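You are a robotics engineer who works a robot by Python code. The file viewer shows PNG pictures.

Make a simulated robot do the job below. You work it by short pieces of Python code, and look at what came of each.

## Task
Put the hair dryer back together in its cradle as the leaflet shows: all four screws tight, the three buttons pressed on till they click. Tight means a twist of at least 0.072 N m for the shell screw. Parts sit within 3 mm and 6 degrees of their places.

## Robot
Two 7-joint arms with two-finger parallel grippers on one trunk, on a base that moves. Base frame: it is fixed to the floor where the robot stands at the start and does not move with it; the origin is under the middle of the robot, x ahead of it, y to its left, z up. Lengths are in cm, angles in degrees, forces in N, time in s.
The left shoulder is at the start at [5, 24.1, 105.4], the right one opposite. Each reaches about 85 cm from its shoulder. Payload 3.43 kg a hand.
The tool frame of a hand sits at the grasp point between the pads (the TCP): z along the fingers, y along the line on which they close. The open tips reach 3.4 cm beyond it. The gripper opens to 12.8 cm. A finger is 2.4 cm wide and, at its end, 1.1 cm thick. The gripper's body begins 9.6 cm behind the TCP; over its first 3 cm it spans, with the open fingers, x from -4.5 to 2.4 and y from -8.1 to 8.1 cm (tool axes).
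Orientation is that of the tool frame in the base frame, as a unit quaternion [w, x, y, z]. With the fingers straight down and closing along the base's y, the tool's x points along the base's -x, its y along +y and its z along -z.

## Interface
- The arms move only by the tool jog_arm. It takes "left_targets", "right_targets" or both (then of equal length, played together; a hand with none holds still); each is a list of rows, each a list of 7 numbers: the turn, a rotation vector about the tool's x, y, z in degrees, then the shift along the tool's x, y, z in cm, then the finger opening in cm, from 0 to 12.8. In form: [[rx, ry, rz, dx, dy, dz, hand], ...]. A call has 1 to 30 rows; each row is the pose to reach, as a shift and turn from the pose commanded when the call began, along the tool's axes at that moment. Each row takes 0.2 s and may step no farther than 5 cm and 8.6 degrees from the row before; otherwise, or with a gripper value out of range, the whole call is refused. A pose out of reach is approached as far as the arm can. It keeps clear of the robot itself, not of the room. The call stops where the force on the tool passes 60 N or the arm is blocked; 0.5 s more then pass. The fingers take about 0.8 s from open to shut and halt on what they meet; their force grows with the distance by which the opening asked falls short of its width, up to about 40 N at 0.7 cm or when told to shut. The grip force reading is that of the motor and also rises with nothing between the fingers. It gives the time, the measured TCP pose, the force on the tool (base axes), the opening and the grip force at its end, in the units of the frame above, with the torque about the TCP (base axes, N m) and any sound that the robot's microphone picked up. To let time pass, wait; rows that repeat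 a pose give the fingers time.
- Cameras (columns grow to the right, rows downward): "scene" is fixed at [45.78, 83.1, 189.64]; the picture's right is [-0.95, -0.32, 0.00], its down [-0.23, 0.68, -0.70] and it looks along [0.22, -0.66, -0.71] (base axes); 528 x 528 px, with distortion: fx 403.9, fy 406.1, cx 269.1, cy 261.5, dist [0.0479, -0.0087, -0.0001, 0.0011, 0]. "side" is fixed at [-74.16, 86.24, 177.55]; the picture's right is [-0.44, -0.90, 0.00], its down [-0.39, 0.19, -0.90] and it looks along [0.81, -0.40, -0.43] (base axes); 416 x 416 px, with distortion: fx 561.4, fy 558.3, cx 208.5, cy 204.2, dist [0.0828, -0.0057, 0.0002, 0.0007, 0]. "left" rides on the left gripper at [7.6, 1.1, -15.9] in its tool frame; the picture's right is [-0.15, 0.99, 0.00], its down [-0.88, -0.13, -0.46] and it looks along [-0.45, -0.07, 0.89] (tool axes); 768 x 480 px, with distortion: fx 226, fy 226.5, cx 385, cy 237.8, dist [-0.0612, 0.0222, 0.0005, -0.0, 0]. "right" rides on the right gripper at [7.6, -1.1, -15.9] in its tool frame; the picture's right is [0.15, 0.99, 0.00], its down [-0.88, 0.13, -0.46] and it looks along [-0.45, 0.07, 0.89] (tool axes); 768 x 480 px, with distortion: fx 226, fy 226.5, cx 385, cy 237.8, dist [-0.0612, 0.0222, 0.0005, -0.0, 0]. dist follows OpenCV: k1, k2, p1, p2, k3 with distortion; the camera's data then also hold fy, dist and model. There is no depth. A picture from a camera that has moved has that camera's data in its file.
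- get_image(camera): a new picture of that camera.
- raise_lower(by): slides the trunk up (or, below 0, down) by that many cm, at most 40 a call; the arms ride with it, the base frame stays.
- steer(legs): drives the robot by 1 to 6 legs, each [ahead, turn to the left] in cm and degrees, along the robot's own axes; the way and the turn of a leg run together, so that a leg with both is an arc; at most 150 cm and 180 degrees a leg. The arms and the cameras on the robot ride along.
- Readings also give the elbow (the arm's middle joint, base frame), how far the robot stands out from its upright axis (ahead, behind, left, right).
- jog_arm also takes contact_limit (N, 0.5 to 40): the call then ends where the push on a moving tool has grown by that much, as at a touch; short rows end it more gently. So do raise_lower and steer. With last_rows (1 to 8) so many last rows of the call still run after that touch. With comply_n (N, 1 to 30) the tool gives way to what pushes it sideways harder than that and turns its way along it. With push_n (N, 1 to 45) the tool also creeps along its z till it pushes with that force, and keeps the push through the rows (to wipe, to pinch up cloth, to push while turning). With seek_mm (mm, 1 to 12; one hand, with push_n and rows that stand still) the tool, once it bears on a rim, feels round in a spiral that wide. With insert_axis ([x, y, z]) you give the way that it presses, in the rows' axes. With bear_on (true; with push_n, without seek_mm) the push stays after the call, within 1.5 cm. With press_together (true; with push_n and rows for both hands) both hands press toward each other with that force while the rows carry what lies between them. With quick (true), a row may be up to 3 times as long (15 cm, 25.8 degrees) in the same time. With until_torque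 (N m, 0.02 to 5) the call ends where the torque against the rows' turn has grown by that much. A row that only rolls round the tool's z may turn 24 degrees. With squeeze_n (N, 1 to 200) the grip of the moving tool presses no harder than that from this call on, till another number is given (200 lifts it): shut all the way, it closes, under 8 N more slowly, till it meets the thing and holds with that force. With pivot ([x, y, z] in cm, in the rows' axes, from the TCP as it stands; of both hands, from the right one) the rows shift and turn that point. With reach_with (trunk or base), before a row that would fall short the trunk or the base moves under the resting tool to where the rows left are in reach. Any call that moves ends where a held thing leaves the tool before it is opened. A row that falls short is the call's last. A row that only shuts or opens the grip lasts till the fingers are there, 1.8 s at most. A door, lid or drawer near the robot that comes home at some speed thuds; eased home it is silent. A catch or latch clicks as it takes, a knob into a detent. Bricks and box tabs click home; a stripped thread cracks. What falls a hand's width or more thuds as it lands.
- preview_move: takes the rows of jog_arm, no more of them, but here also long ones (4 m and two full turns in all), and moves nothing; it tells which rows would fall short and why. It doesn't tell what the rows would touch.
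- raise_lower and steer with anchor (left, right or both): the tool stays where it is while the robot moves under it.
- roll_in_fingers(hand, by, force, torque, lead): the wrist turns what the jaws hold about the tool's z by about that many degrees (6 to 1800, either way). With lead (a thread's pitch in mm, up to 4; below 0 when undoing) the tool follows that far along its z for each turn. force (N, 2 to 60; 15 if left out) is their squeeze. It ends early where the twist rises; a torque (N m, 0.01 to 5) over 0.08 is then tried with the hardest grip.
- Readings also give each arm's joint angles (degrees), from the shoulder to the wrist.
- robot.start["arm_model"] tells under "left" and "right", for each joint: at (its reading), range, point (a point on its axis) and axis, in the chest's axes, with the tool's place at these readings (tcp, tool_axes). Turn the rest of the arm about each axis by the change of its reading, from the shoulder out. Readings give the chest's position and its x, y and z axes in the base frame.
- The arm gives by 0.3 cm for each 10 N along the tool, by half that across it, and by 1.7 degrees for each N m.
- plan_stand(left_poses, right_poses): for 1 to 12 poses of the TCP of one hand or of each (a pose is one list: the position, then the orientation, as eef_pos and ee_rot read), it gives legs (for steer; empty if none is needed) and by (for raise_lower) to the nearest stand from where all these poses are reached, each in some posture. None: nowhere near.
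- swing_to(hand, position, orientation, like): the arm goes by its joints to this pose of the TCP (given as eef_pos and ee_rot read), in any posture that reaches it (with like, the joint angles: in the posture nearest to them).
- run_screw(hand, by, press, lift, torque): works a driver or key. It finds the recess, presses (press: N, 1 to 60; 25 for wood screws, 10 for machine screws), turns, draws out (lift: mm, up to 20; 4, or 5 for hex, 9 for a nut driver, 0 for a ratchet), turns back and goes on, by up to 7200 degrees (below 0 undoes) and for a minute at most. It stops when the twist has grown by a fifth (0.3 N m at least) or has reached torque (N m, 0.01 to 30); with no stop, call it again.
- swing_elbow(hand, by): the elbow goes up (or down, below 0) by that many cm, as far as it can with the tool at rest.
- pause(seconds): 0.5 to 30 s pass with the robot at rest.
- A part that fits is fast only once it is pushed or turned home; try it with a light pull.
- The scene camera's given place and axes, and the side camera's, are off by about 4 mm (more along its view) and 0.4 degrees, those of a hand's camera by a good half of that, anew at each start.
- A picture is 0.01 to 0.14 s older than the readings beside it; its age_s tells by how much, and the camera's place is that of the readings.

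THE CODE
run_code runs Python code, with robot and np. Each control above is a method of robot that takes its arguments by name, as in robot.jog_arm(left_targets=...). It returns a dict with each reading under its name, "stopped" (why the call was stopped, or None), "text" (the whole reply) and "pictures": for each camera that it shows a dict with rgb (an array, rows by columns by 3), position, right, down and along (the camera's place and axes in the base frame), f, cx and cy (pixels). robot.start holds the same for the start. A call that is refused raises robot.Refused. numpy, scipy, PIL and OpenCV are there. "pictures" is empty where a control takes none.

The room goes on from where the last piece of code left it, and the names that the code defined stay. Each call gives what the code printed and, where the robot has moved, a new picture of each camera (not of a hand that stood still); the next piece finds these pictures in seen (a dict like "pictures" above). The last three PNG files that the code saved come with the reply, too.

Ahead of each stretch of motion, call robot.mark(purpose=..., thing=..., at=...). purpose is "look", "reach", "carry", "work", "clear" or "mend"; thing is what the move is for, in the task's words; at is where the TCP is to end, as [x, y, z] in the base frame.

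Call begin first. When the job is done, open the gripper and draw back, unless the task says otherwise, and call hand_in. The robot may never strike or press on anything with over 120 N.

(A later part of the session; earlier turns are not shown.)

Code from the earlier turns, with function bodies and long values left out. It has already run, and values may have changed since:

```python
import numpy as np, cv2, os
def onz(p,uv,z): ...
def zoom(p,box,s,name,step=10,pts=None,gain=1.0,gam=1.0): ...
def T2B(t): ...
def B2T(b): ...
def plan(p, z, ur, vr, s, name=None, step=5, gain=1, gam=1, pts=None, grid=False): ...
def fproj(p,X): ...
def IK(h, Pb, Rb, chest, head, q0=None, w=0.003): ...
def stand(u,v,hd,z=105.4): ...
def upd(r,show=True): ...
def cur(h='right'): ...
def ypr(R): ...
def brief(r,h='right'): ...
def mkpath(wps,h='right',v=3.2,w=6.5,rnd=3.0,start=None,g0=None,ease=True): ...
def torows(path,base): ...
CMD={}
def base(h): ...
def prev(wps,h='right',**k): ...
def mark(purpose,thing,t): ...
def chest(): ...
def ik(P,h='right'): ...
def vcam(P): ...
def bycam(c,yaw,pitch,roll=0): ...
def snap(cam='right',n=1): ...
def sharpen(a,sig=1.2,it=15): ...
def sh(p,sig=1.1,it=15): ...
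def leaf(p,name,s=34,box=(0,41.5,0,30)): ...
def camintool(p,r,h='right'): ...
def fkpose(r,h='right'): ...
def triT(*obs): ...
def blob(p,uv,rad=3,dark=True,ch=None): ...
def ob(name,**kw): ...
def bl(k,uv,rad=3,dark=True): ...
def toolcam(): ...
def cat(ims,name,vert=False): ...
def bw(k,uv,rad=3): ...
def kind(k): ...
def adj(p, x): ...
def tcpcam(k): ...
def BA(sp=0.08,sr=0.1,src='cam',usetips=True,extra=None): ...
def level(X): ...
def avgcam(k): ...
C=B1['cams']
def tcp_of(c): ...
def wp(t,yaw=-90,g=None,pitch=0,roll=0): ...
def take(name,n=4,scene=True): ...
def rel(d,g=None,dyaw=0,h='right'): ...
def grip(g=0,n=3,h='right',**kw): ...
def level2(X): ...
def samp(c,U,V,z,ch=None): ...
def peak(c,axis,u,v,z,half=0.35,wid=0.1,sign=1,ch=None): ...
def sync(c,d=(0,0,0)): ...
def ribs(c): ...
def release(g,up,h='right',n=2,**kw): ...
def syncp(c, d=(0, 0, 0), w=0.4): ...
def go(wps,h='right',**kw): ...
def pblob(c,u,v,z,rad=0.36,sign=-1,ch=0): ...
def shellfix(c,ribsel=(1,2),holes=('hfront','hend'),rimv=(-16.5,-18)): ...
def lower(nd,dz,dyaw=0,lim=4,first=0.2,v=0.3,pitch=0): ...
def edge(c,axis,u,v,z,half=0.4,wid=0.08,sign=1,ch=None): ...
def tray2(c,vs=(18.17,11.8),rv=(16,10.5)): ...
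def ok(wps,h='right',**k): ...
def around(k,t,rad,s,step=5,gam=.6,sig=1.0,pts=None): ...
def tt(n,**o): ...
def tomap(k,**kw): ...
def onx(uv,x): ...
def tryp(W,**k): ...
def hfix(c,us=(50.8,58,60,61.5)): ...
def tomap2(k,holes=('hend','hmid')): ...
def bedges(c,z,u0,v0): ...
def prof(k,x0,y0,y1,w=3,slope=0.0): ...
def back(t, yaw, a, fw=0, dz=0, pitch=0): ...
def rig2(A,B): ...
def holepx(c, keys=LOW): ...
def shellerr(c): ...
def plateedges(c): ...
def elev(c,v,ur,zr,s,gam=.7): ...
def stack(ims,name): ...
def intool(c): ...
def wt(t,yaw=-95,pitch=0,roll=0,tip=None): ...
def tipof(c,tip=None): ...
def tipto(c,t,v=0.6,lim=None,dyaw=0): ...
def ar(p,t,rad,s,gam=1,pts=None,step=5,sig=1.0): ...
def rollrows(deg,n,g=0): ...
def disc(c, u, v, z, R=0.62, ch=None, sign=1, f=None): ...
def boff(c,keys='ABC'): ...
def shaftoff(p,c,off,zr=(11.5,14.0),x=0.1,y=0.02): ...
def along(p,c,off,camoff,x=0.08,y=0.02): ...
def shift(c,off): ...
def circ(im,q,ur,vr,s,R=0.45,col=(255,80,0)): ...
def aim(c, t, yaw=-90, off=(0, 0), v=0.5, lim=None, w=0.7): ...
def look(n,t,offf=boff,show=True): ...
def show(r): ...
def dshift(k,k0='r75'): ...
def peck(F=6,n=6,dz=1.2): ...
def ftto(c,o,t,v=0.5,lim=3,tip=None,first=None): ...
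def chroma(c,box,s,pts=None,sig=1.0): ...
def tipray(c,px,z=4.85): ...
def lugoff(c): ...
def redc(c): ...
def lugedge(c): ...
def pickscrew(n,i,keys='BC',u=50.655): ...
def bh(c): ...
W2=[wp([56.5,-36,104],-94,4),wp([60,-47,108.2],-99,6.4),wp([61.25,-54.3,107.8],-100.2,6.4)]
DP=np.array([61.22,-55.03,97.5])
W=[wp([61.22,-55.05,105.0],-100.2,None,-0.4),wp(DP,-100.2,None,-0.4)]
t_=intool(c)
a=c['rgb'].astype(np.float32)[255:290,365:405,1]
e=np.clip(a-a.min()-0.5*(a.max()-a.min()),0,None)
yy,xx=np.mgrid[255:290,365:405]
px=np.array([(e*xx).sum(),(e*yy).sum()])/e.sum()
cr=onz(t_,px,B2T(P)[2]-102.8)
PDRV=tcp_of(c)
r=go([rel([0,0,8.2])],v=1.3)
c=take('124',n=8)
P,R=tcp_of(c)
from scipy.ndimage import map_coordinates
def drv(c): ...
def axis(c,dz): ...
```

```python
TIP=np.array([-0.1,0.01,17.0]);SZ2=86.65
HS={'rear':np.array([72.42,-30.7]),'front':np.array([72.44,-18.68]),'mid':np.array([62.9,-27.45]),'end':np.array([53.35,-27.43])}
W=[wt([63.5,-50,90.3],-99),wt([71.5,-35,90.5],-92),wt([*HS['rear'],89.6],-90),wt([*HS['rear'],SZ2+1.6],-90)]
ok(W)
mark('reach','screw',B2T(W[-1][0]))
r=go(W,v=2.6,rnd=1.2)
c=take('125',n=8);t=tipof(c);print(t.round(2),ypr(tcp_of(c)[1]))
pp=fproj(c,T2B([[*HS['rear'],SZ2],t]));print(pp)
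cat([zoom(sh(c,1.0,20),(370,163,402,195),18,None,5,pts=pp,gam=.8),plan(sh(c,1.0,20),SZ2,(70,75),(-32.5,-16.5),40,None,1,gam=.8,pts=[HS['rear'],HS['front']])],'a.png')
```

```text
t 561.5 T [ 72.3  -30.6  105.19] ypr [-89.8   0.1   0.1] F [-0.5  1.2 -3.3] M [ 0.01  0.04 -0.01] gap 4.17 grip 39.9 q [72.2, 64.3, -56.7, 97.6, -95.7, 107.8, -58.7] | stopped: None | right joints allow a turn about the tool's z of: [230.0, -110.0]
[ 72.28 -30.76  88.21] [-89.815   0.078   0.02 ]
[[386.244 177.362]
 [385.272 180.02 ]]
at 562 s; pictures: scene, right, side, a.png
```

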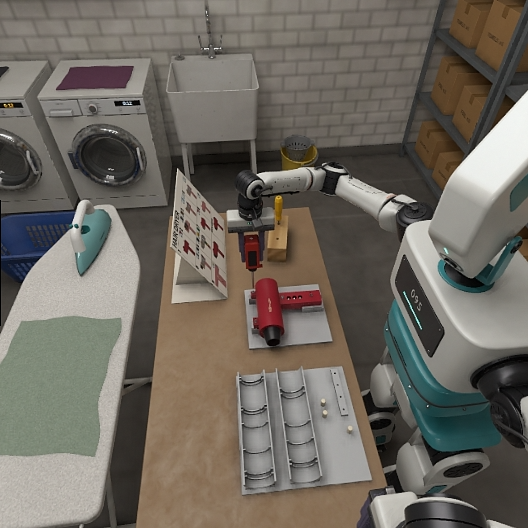

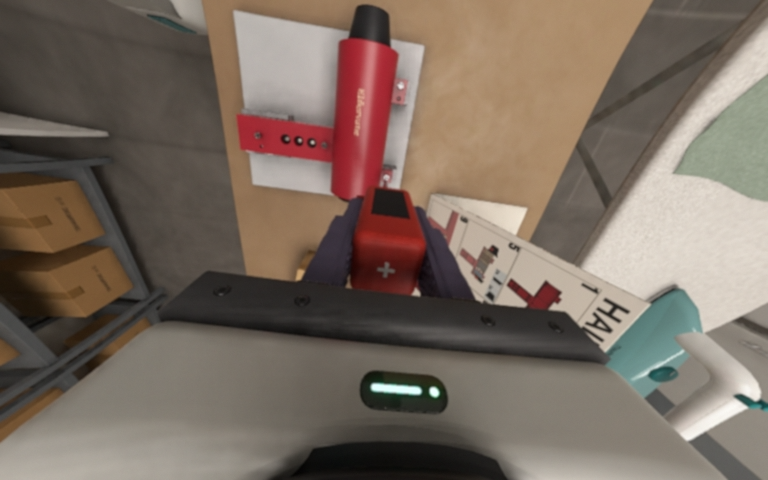

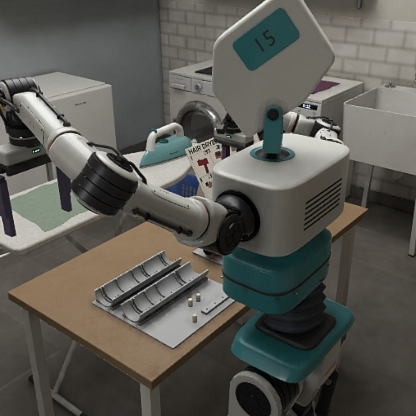

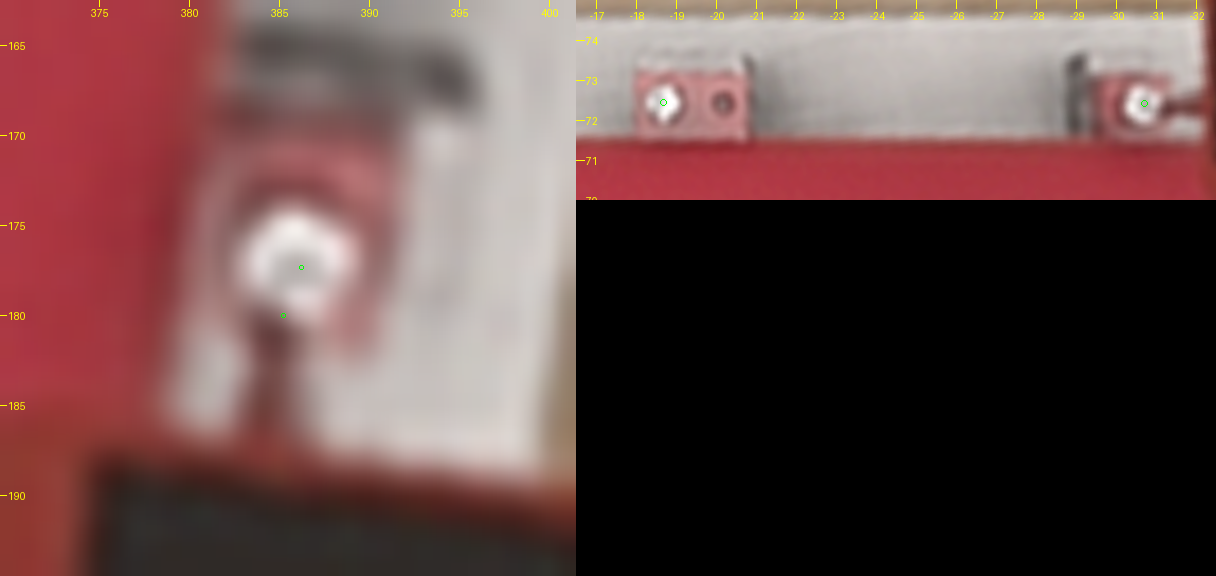

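```python
def head(c,q,z=SZ2):
    return disc(redc(c),q[0],q[1],z,R=0.42,ch=0,sign=-1)
print(head(c,HS['rear']),head(c,HS['front']),head(c,HS['mid']),head(c,HS['end']),bh(c))
def refs(c): return np.array([head(c,HS['front'])[:2],bh(c)])
F0=refs(c)
HM=B2T(onz(c,np.array([386.0,177.3]),SZ2))[:2];print(HM)
r=aim(c,[*HM,SZ2+0.5],-90)
c=take('126',n=8);o=(refs(c)-F0);print(o);o=o.mean(0);t=tipof(c)-[*o,0];print(t,t[:2]-HM)
cs=shift(c,o);pp=fproj(cs,T2B([[*HM,SZ2],t]))
zoom(sh(c,1.0,20),(370,163,402,195),18,'a.png',5,pts=pp,gam=.8)
```

```text
[ 72.299 -30.616   0.421] [ 72.409 -18.708   0.398] [ 62.949 -27.414   0.405] [ 53.522 -27.379   0.427] [ 58.982 -27.458]
[ 72.382 -30.696]
t 562.7 T [ 72.35 -30.71 104.19] ypr [-90.3  -0.1   0.1] F [ 0.2  0.1 -3.3] M [-0.01 -0.    0.  ] gap 4.17 grip 40.1 q [71.1, 64.4, -57.1, 97.4, -96.3, 106.6, -58.6] | stopped: None | right joints allow a turn about the tool's z of: [230.0, -110.0]
[[-0.048  0.028]
 [-0.006  0.02 ]]
[ 72.346 -30.842  87.151] [-0.036 -0.146]
at 563 s; pictures: scene, right, side, a.png
```

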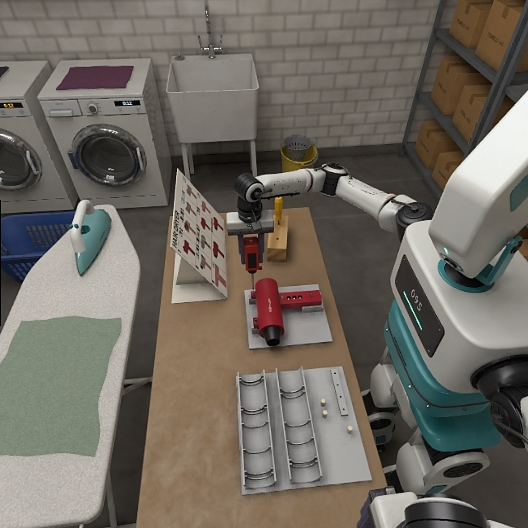

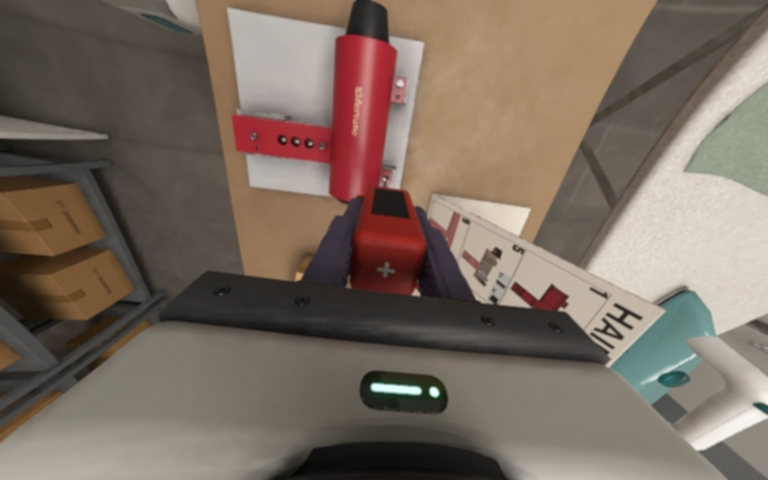

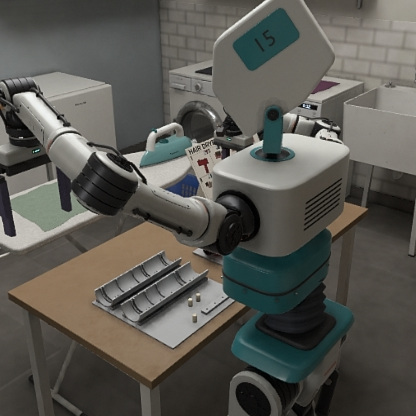

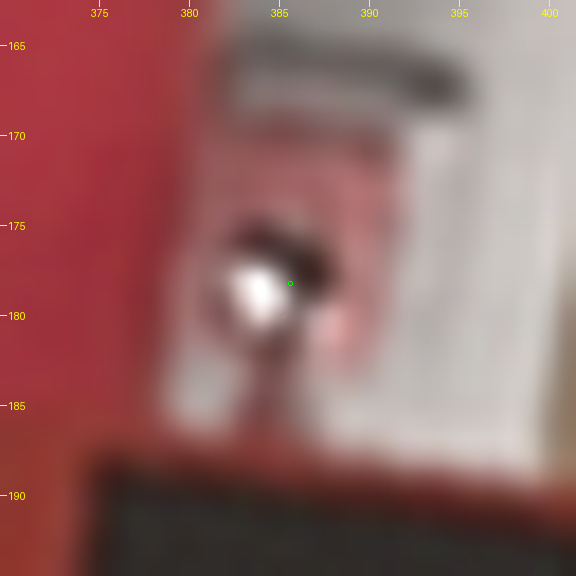

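```python
mark('work','screw',B2T(cur()[0])-[0,-0.16,1.6])
def seat(d,F=6,n=5,dz=1.3):
    r=go([rel([d[0],d[1],0]),rel([d[0],d[1],-0.1]),rel([d[0],d[1],-dz])],v=0.15,rnd=0,ease=False,contact_limit=2.5,show=False);z1=r['right_eef_pos'][2]
    r=robot.jog_arm(right_targets=[[0,0,0,0,0,0,0]]*n,push_n=F);upd(r,False);CMD.pop('right',None)
    print('touch',z1,'pushed',r['right_eef_pos'][2],'fk',round(fkpose(r)[0][2],2),r['right_wrist_force'],r.get('right_mean force'),r['right_torque'],[k for k in r if 'sound' in k or 'hear' in k])
    return r
r=seat([0.0,0.16])
c=take('127',n=6);o=(refs(c)-F0).mean(0);t=tipof(c)-[*o,0];print(o,t,t[:2]-HM)
cs=shift(c,o);pp=fproj(cs,T2B([[*HM,SZ2],t]))
zoom(sh(c,1.0,20),(370,163,402,195),18,'a.png',5,pts=pp,gam=.8)
```

```text
touch 103.39 pushed 103.43 fk 103.31 [0.0, -0.8, 4.9] [-0.22, -0.43, 0.78] [-0.13, 0.07, 0.01] []
[-0.158  0.037] [ 72.396 -30.64   86.404] [0.014 0.056]
at 566 s; pictures: scene, right, side, a.png
```

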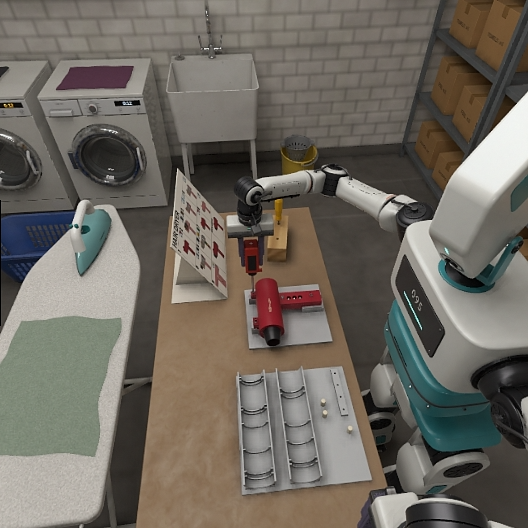

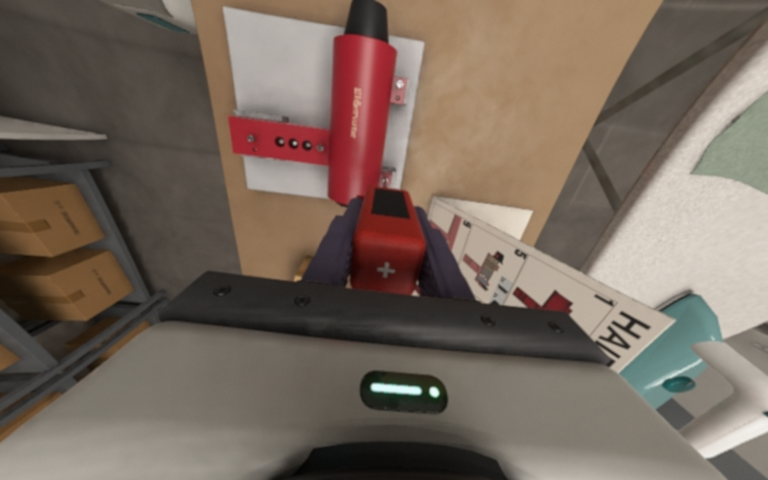

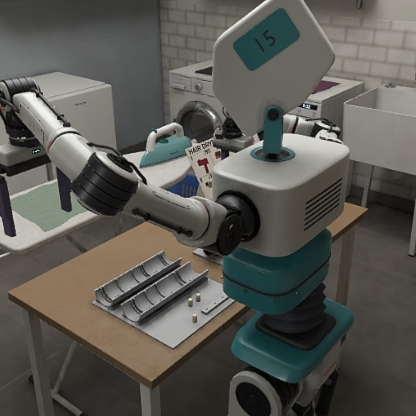

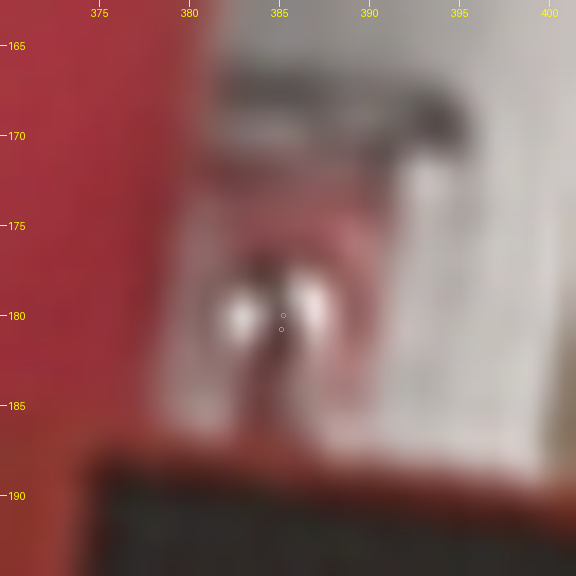

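```python
def push(F,n):
    r=robot.jog_arm(right_targets=[[0,0,0,0,0,0,0]]*n,push_n=F);upd(r,False);CMD.pop('right',None)
    known=('time','left','right','trunk','robot x','stands','chest')
    print('t',r['time'],'z',r['right_eef_pos'][2],'fk',round(fkpose(r)[0][2],2),r['right_wrist_force'],r.get('right_mean force'),r['right_torque'],[x for x in r['text'].split('\n') if not x.startswith(known)])
    return r
for i in range(3): r=push(13,4)
```

```text
t 567.0 z 103.3 fk 103.37 [-1.9, -0.7, 9.0] [-0.65, -0.66, 7.44] [-0.14, 0.11, 0.03] []
t 568.2 z 103.13 fk 103.23 [0.8, -0.8, 8.8] [-0.7, -1.02, 8.21] [-0.13, 0.11, 0.02] []
t 569.3 z 102.94 fk 103.12 [-0.4, 0.2, 10.6] [-0.84, -0.45, 8.64] [-0.16, 0.08, 0.04] []
at 569 s; pictures: scene, right, side
```

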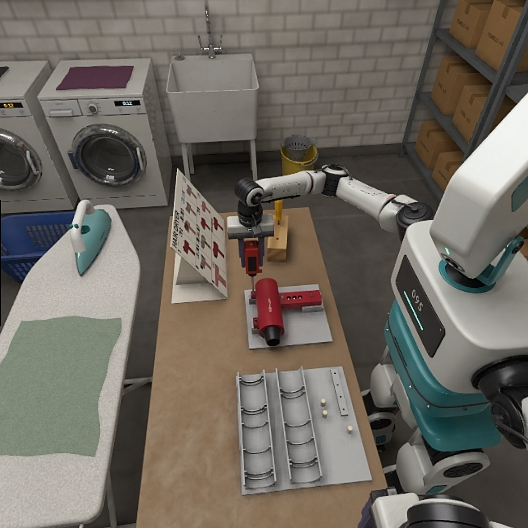

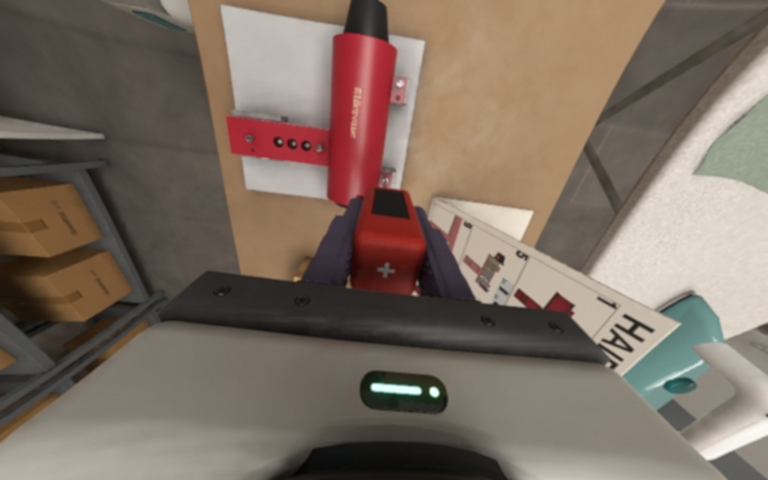

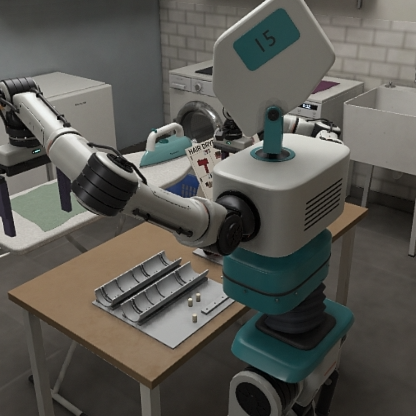

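```python
r=push(14,12)
r=push(14,8)
c=take('128',n=4);t=tipof(c);print(t)
zoom(sh(c,1.0,20),(370,163,402,195),18,'a.png',5,gam=.8)
```

```text
t 574.3 z 102.73 fk 102.82 [-0.7, -1.0, 10.1] [-0.69, -0.81, 10.64] [-0.21, 0.12, 0.24] []
t 576.4 z 102.72 fk 102.81 [-0.9, -2.1, 9.4] [-0.72, -0.73, 11.12] [-0.21, 0.14, 0.27] []
[ 72.332 -30.577  85.75 ]
at 577 s; pictures: scene, side, a.png
```

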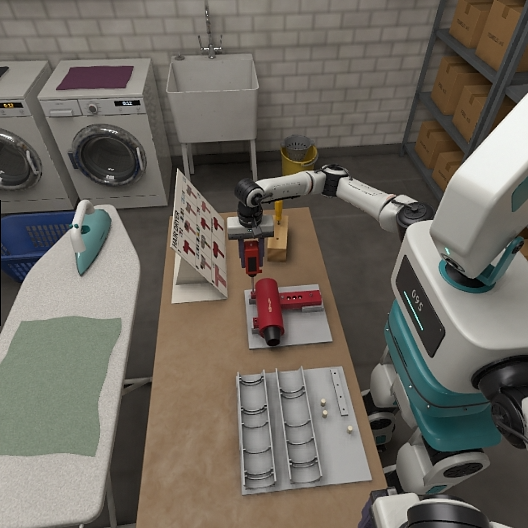

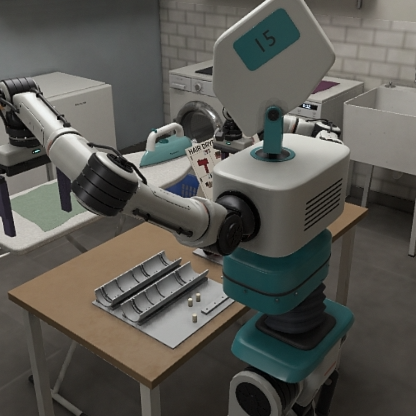

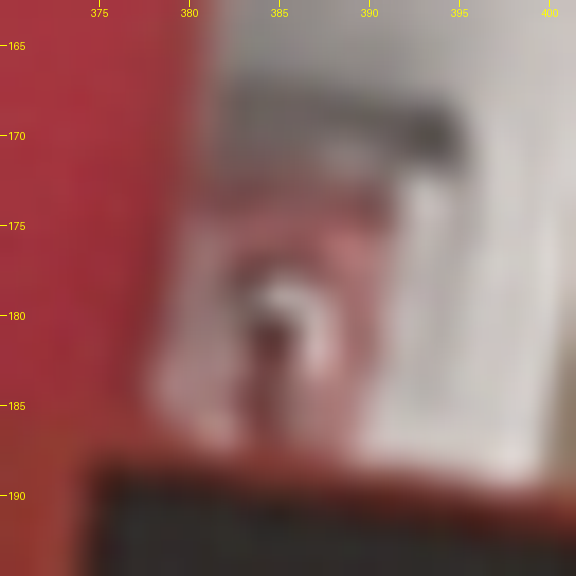

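```python
mark('clear','screw',B2T(cur()[0])+[0,0,2.6])
r=go([rel([0,0,2.6])],v=0.9);show(r)
c=take('129',n=8);o=(refs(c)-F0).mean(0)
im1=zoom(sh(c,1.0,20),(370,160,402,192),16,None,5,gam=.8,pts=fproj(shift(c,o),T2B([[*HM,z] for z in (85.6,86.65)])))
W=[wt([72.6,-24.5,88.7],-90),wt([*HS['front'],SZ2+1.4],-90)]
mark('reach','screw',B2T(W[-1][0]))
r=go(W,v=2.2,rnd=1.2)
c=take('130',n=8);t=tipof(c);print(t.round(2),ypr(tcp_of(c)[1]))
pp=fproj(c,T2B([[*HS['front'],SZ2],t]));print(pp,head(c,HS['front']))
l2=snap('left',12);C['l130']=l2
cat([im1,zoom(sh(c,1.0,20),(370,163,402,195),16,None,5,pts=pp,gam=.8)],'a.png')
cat([ar(C['s125'],[62.9,-27.4,86],40,8),ar(C['s130'],[62.9,-27.4,86],40,8)],'b.png')
```

```text
t 578.7 T [ 72.42 -30.49 104.7 ] ypr [-90.3  -0.    0. ] F [ 1.2 -0.1 -2.9] M [ 0.01 -0.    0.03] gap 4.17 grip 39.6 q [71.7, 63.9, -56.6, 97.3, -96.1, 107.6, -58.2] | stopped: None | right joints allow a turn about the tool's z of: [230.0, -110.0]
['time: 578.7', 'right_eef_pos: [78.54, 2.29, 104.7]', 'right_ee_rot: [0.0, 0.543, 0.84, 0.0]', 'right_wrist_force: [1.1, 0.4, -2.9]', 'right_torque: [0.01, 0.0, 0.03]', 'right_finger_gap: 4.17', 'right_grip_force: 39.6', 'right_joint angles: [71.7, 63.9, -56.6, 97.3, -96.1, 107.6, -58.2]']
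t 580.6 T [ 72.41 -18.61 104.9 ] ypr [-90.    0.1  -0.1] F [-0.4 -0.4 -2.5] M [-0.02 -0.04  0.02] gap 4.17 grip 40.1 q [82.4, 52.3, -70.1, 102.9, -91.7, 104.5, -39.2] | stopped: None | right joints allow a turn about the tool's z of: [210.0, -130.0]
[ 72.37 -18.68  88.  ] [-89.94    0.059  -0.053]
[[385.705 177.967]
 [385.272 180.02 ]] [ 72.353 -18.532   0.42 ]
at 581 s; pictures: scene, right, side, a.png, b.png
```

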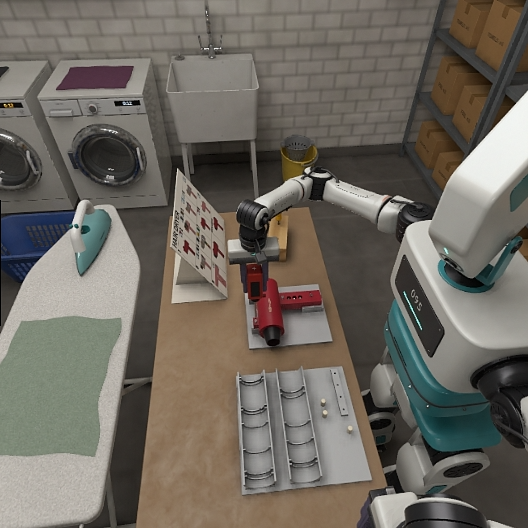

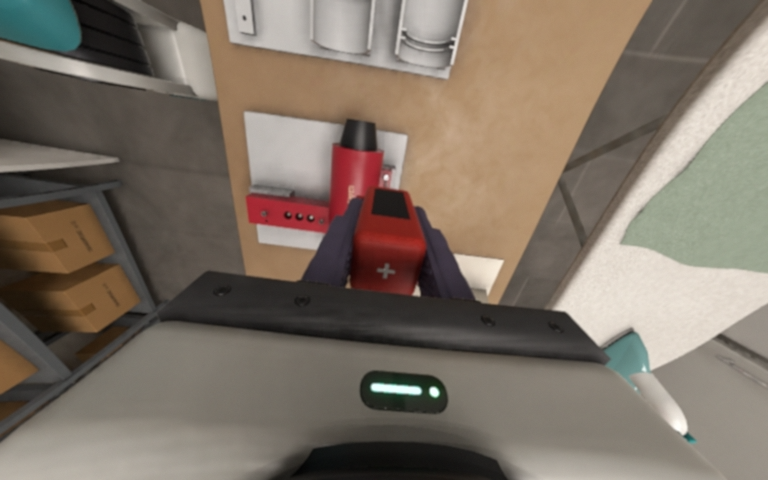

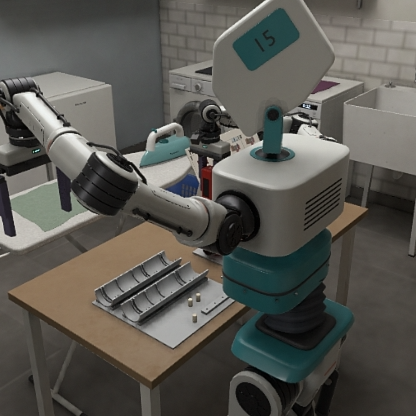

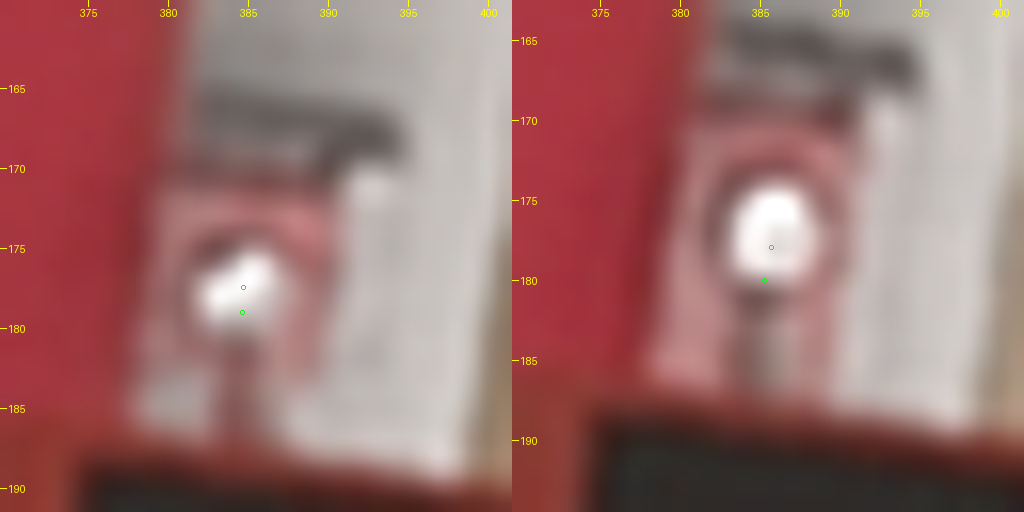

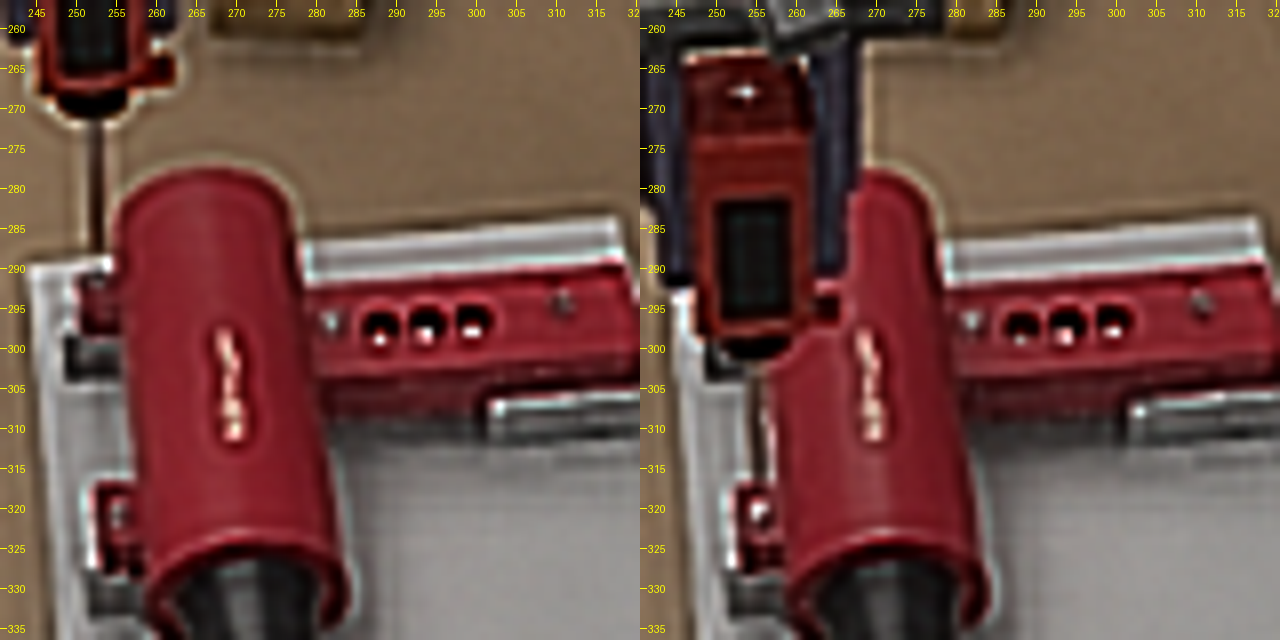

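```python
TIP=np.array([-0.03,-0.04,17.0])
HM=B2T(onz(c,np.array([385.75,177.2]),SZ2))[:2];print(HM)
def refs(c): return np.array([bh(c)])
F0=refs(c)
r=aim(c,[*HM,SZ2+0.5],-90)
c=take('131',n=8);o=(refs(c)-F0).mean(0);t=tipof(c)-[*o,0];print(o,t,t[:2]-HM)
cs=shift(c,o);pp=fproj(cs,T2B([[*HM,SZ2],t]))
im1=zoom(sh(c,1.0,20),(370,163,402,195),16,None,5,pts=pp,gam=.8)
mark('work','screw',B2T(cur()[0])-[0,0,1.4])
r=seat((HM-t[:2])*0.9)
c=take('132',n=6);o=(refs(c)-F0).mean(0);t=tipof(c)-[*o,0];print(o,t,t[:2]-HM)
cs=shift(c,o);pp=fproj(cs,T2B([[*HM,SZ2],t]))
cat([im1,zoom(sh(c,1.0,20),(370,163,402,195),16,None,5,pts=pp,gam=.8)],'a.png')
```

```text
[ 72.43  -18.566]
t 581.7 T [ 72.57 -18.51 104.22] ypr [-90.   -0.1  -0.1] F [ 0.1 -0.4 -3.3] M [0.   0.   0.02] gap 4.17 grip 40.2 q [81.5, 52.2, -70.5, 102.7, -92.4, 103.6, -39.5] | stopped: None | right joints allow a turn about the tool's z of: [210.0, -130.0]
[-0.004  0.056] [ 72.492 -18.525  87.295] [0.063 0.041]
touch 103.5 pushed 103.24 fk 103.25 [-1.2, 0.1, 3.8] [-0.42, 0.3, 0.73] [0.07, 0.14, 0.0] []
[ 0.026 -0.06 ] [ 72.395 -18.432  86.328] [-0.035  0.134]
at 585 s; pictures: scene, right, side, a.png
```

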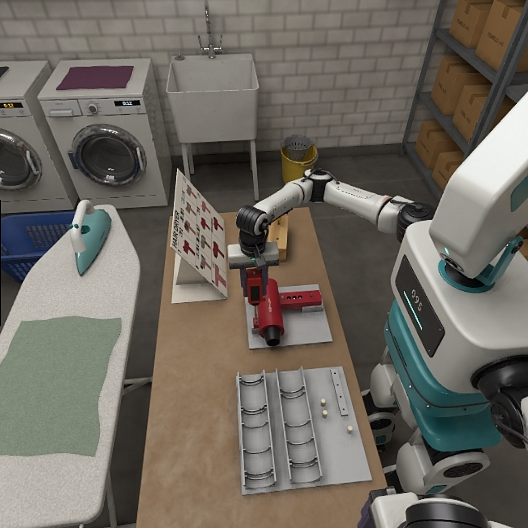

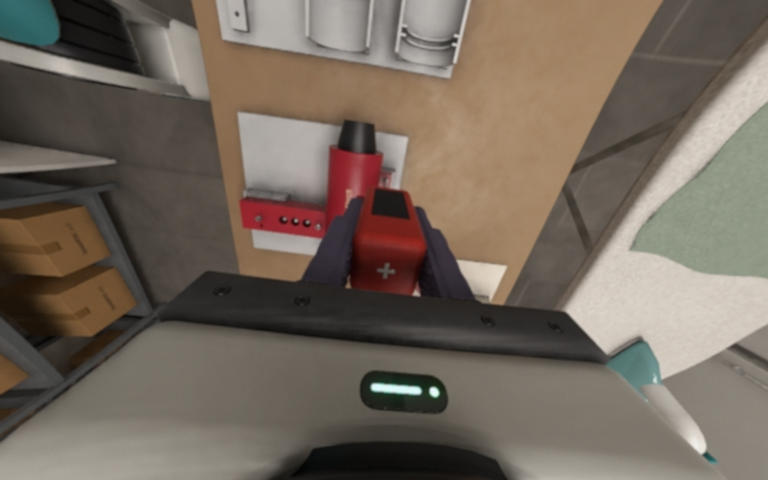

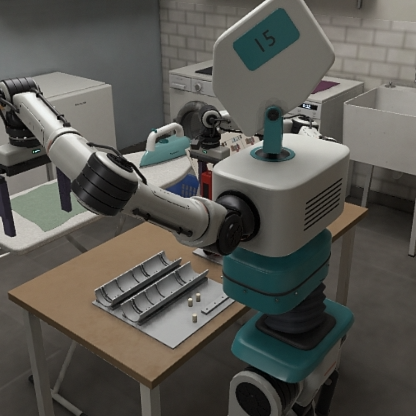

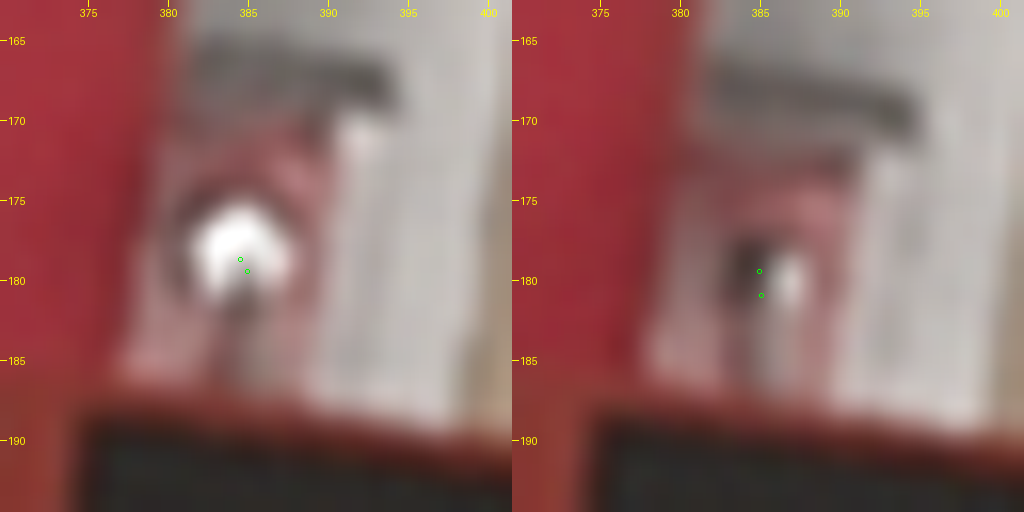

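```python
def drive(first=16,n=5,mx=8):
    r=push(14,first)
    for i in range(mx):
        if r['right_torque'][2]>0.15 or r['stopped']: break
        r=push(14,n)
    return r
r=drive()
c=take('133',n=4);t=tipof(c);print(t)
if r['right_torque'][2]>0.15:
    mark('clear','screw',B2T(cur()[0])+[0,0,3])
    W=[rel([0,0,3.0]),wt([71.5,-19.5,90.3],-90),wt([63.3,-26.8,90.3],-90),wt([*HS['mid'],89.3],-90),wt([*HS['mid'],SZ2+1.4],-90)]
    go(W[:1],v=0.9)
    mark('reach','screw',B2T(W[-1][0]))
    ok(W[1:]);r=go(W[1:],v=2.0,rnd=0.8)
    c=take('134',n=8);t=tipof(c);print(t.round(2),ypr(tcp_of(c)[1]))
    pp=fproj(c,T2B([[*HS['mid'],SZ2],t]));print(pp,head(c,HS['mid']),bh(c))
    cat([zoom(sh(c,1.0,20),(370,163,402,195),16,None,5,pts=pp,gam=.8),ar(c,[72.43,-18.6,86],16,16,gam=.8,pts=[[72.43,-18.6,z] for z in (85.6,86.0,86.65)])],'a.png')
```

```text
t 588.6 z 102.79 fk 102.85 [-1.3, -0.2, 9.6] [-1.38, 0.05, 8.9] [0.01, 0.2, 0.01] []
t 590.0 z 102.68 fk 102.65 [-1.0, 0.3, 10.1] [-1.44, 0.19, 9.19] [0.01, 0.22, 0.0] []
t 591.4 z 102.67 fk 102.69 [-1.2, 0.2, 9.5] [-1.51, -0.42, 11.38] [0.05, 0.2, 0.13] []
t 592.9 z 102.8 fk 102.72 [-1.8, 0.8, 8.0] [-1.39, 0.27, 11.19] [-0.08, 0.48, -0.01] []
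t 594.3 z 102.76 fk 102.62 [-1.2, 0.3, 10.4] [-1.38, 0.19, 10.82] [-0.02, 0.31, 0.42] []
[ 72.328 -18.431  85.772]
t 596.8 T [ 72.51 -18.59 105.04] ypr [-90.    0.2  -0. ] F [-0.2 -0.2 -3.4] M [-0.01 -0.02  0.  ] gap 4.17 grip 39.8 q [82.2, 52.0, -69.7, 102.5, -91.8, 104.8, -39.4] | stopped: None | right joints allow a turn about the tool's z of: [210.0, -130.0]
t 599.4 T [ 63.1  -27.52 104.99] ypr [-89.8  -0.    0. ] F [ 0.5  0.2 -2.7] M [ 0.    0.01 -0.01] gap 4.17 grip 40.0 q [81.2, 77.9, -69.5, 121.0, -85.5, 101.2, -45.5] | stopped: None | right joints allow a turn about the tool's z of: [210.0, -120.0]
[ 62.96 -27.51  87.97] [-89.858  -0.004   0.015]
[[384.681 176.988]
 [385.    179.489]] [ 62.872 -27.321   0.436] [ 58.986 -27.386]
at 599 s; pictures: scene, right, side, a.png
```

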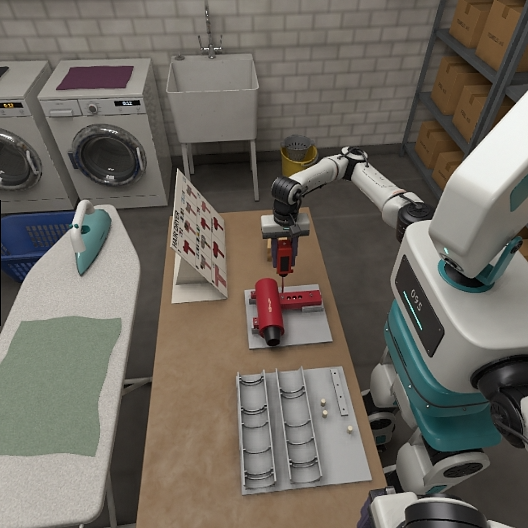

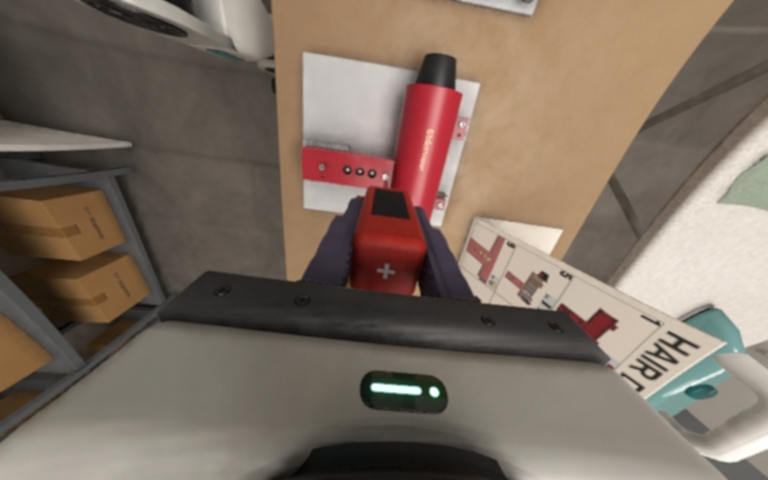

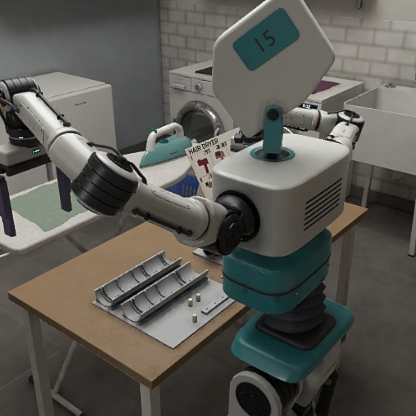

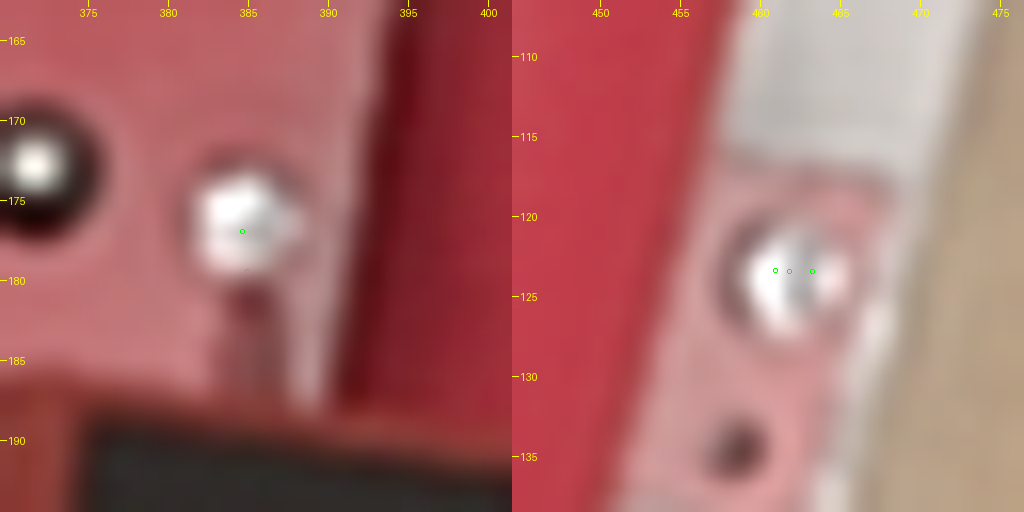

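```python
HM=B2T(onz(c,np.array([384.65,176.4]),SZ2))[:2];print(HM)
F0=refs(c)
r=aim(c,[*HM,SZ2+0.5],-90)
c=take('135',n=8);o=(refs(c)-F0).mean(0);t=tipof(c)-[*o,0];print(o,t,t[:2]-HM)
cs=shift(c,o);pp=fproj(cs,T2B([[*HM,SZ2],t]))
im1=zoom(sh(c,1.0,20),(370,163,402,195),16,None,5,pts=pp,gam=.8)
mark('work','screw',B2T(cur()[0])-[0,0,1.4])
r=seat((HM-t[:2])*0.9)
c=take('136',n=6);o=(refs(c)-F0).mean(0);t=tipof(c)-[*o,0];print(o,t,t[:2]-HM)
cs=shift(c,o);pp=fproj(cs,T2B([[*HM,SZ2],t]))
cat([im1,zoom(sh(c,1.0,20),(370,163,402,195),16,None,5,pts=pp,gam=.8)],'a.png')
```

```text
[ 62.883 -27.364]
t 600.6 T [ 62.76 -27.25 104.29] ypr [-89.8   0.1   0.1] F [ 0.3 -0.3 -2.9] M [-0.02 -0.02 -0.01] gap 4.17 grip 40.2 q [80.2, 78.1, -70.1, 121.6, -86.4, 99.9, -45.3] | stopped: None | right joints allow a turn about the tool's z of: [210.0, -120.0]
[-0.087  0.025] [ 62.854 -27.337  87.224] [-0.028  0.028]
touch 103.44 pushed 103.16 fk 103.19 [-0.8, 0.2, 3.4] [-0.33, 0.04, 0.77] [-0.05, 0.09, 0.01] []
[-0.058  0.022] [ 62.883 -27.277  86.244] [0.001 0.088]
at 606 s; pictures: scene, right, side, a.png
```

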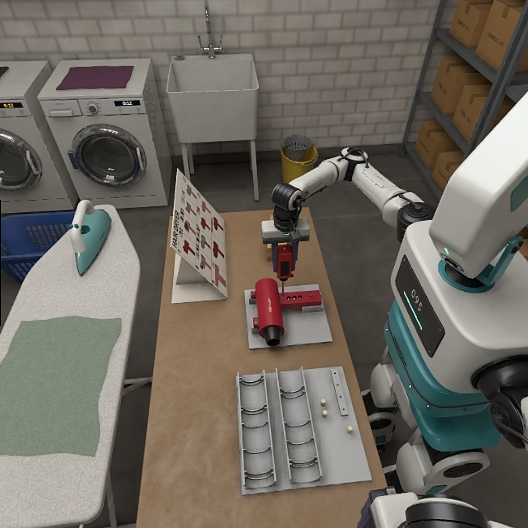

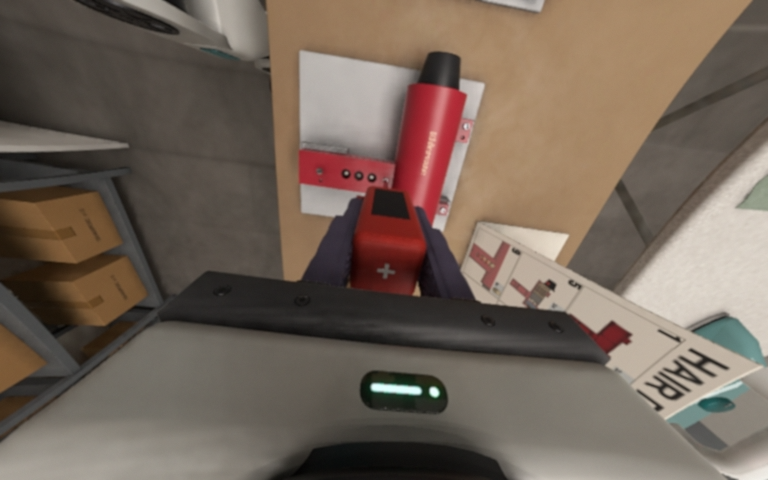

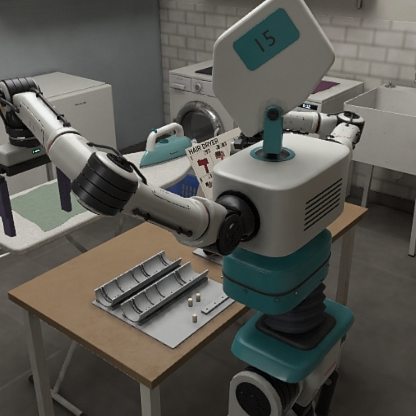

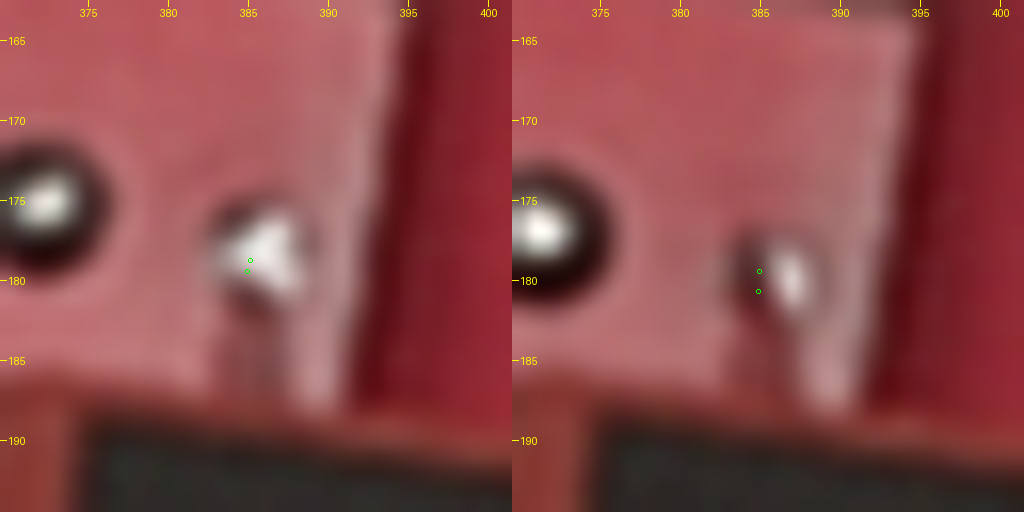

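```python
KEYS0=set(r.keys())
def push(F,n):
    r=robot.jog_arm(right_targets=[[0,0,0,0,0,0,0]]*n,push_n=F);upd(r,False);CMD.pop('right',None)
    print('t',r['time'],'z',r['right_eef_pos'][2],r['right_wrist_force'],r.get('right_mean force'),r['right_torque'],{k:r[k] for k in r if k not in KEYS0},r['stopped'])
    return r
def drive(first=18,n=2,mx=14):
    r=push(14,first)
    for i in range(mx):
        if r['right_torque'][2]>0.12 or r['stopped']: break
        r=push(14,n)
    return r
r=drive()
zend=r['right_eef_pos'][2];Mend=r['right_torque'][2]
mark('clear','screw',B2T(cur()[0])+[0,0,3])
r=go([rel([0,0,3.0])],v=0.9);print({k:r[k] for k in r if k not in KEYS0})
if Mend>0.12:
    W=[wt([57,-27.4,88.6],-90),wt([*HS['end'],SZ2+1.4],-90)]
    mark('reach','screw',B2T(W[-1][0]))
    ok(W);r=go(W,v=2.0,rnd=0.8)
c=take('137',n=8);t=tipof(c);print(t.round(2),ypr(tcp_of(c)[1]))
pp=fproj(c,T2B([[*HS['end'],SZ2],t]));print(pp,head(c,HS['end']),bh(c))
cat([zoom(sh(c,1.0,20),(370,163,402,195),16,None,5,pts=pp,gam=.8),ar(c,[62.9,-27.36,86],16,16,gam=.8,pts=[[62.9,-27.36,z] for z in (85.6,86.0,86.65)])],'a.png')
```

```text
t 612.2 z 102.84 [-0.1, 0.2, 7.9] [-0.56, 0.24, 9.18] [-0.11, -0.06, 0.02] {} None
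t 613.0 z 102.84 [-1.5, -0.1, 13.4] [-0.38, 0.03, 10.81] [-0.12, 0.09, 0.06] {} None
t 613.8 z 102.84 [-1.5, -0.2, 13.1] [-0.68, -0.4, 13.15] [-0.02, -0.28, 0.01] {} None
t 614.6 z 102.84 [-1.7, -0.8, 15.9] [-0.86, -0.02, 11.47] [-0.12, 0.11, 0.06] {} None
t 615.2 z 102.64 [0.3, -0.2, 10.4] [-0.76, -0.18, 11.92] [-0.07, -0.01, 0.24] {} None
t 616.8 T [ 62.84 -27.3  105.19] ypr [-90.1  -0.1   0.1] F [-0.3  1.1 -4.2] M [-0.01 -0.03 -0.01] gap 4.17 grip 39.4 q [80.6, 77.9, -68.4, 121.3, -85.2, 101.4, -45.0] | stopped: None | right joints allow a turn about the tool's z of: [210.0, -120.0]
{}
t 618.7 T [ 53.4  -27.56 104.79] ypr [-90.2  -0.2  -0.4] F [-0.3  0.9 -3.3] M [-0.02 -0.02  0.  ] gap 4.17 grip 39.9 q [78.9, 94.7, -66.3, 139.7, -79.5, 97.5, -42.7] | stopped: None | right joints allow a turn about the tool's z of: [210.0, -130.0]
[ 53.14 -27.5   87.84] [-90.182  -0.154  -0.343]
[[386.525 177.403]
 [385.    179.489]] [ 53.344 -27.253   0.436] [ 58.936 -27.412]
at 619 s; pictures: scene, right, side, a.png
```

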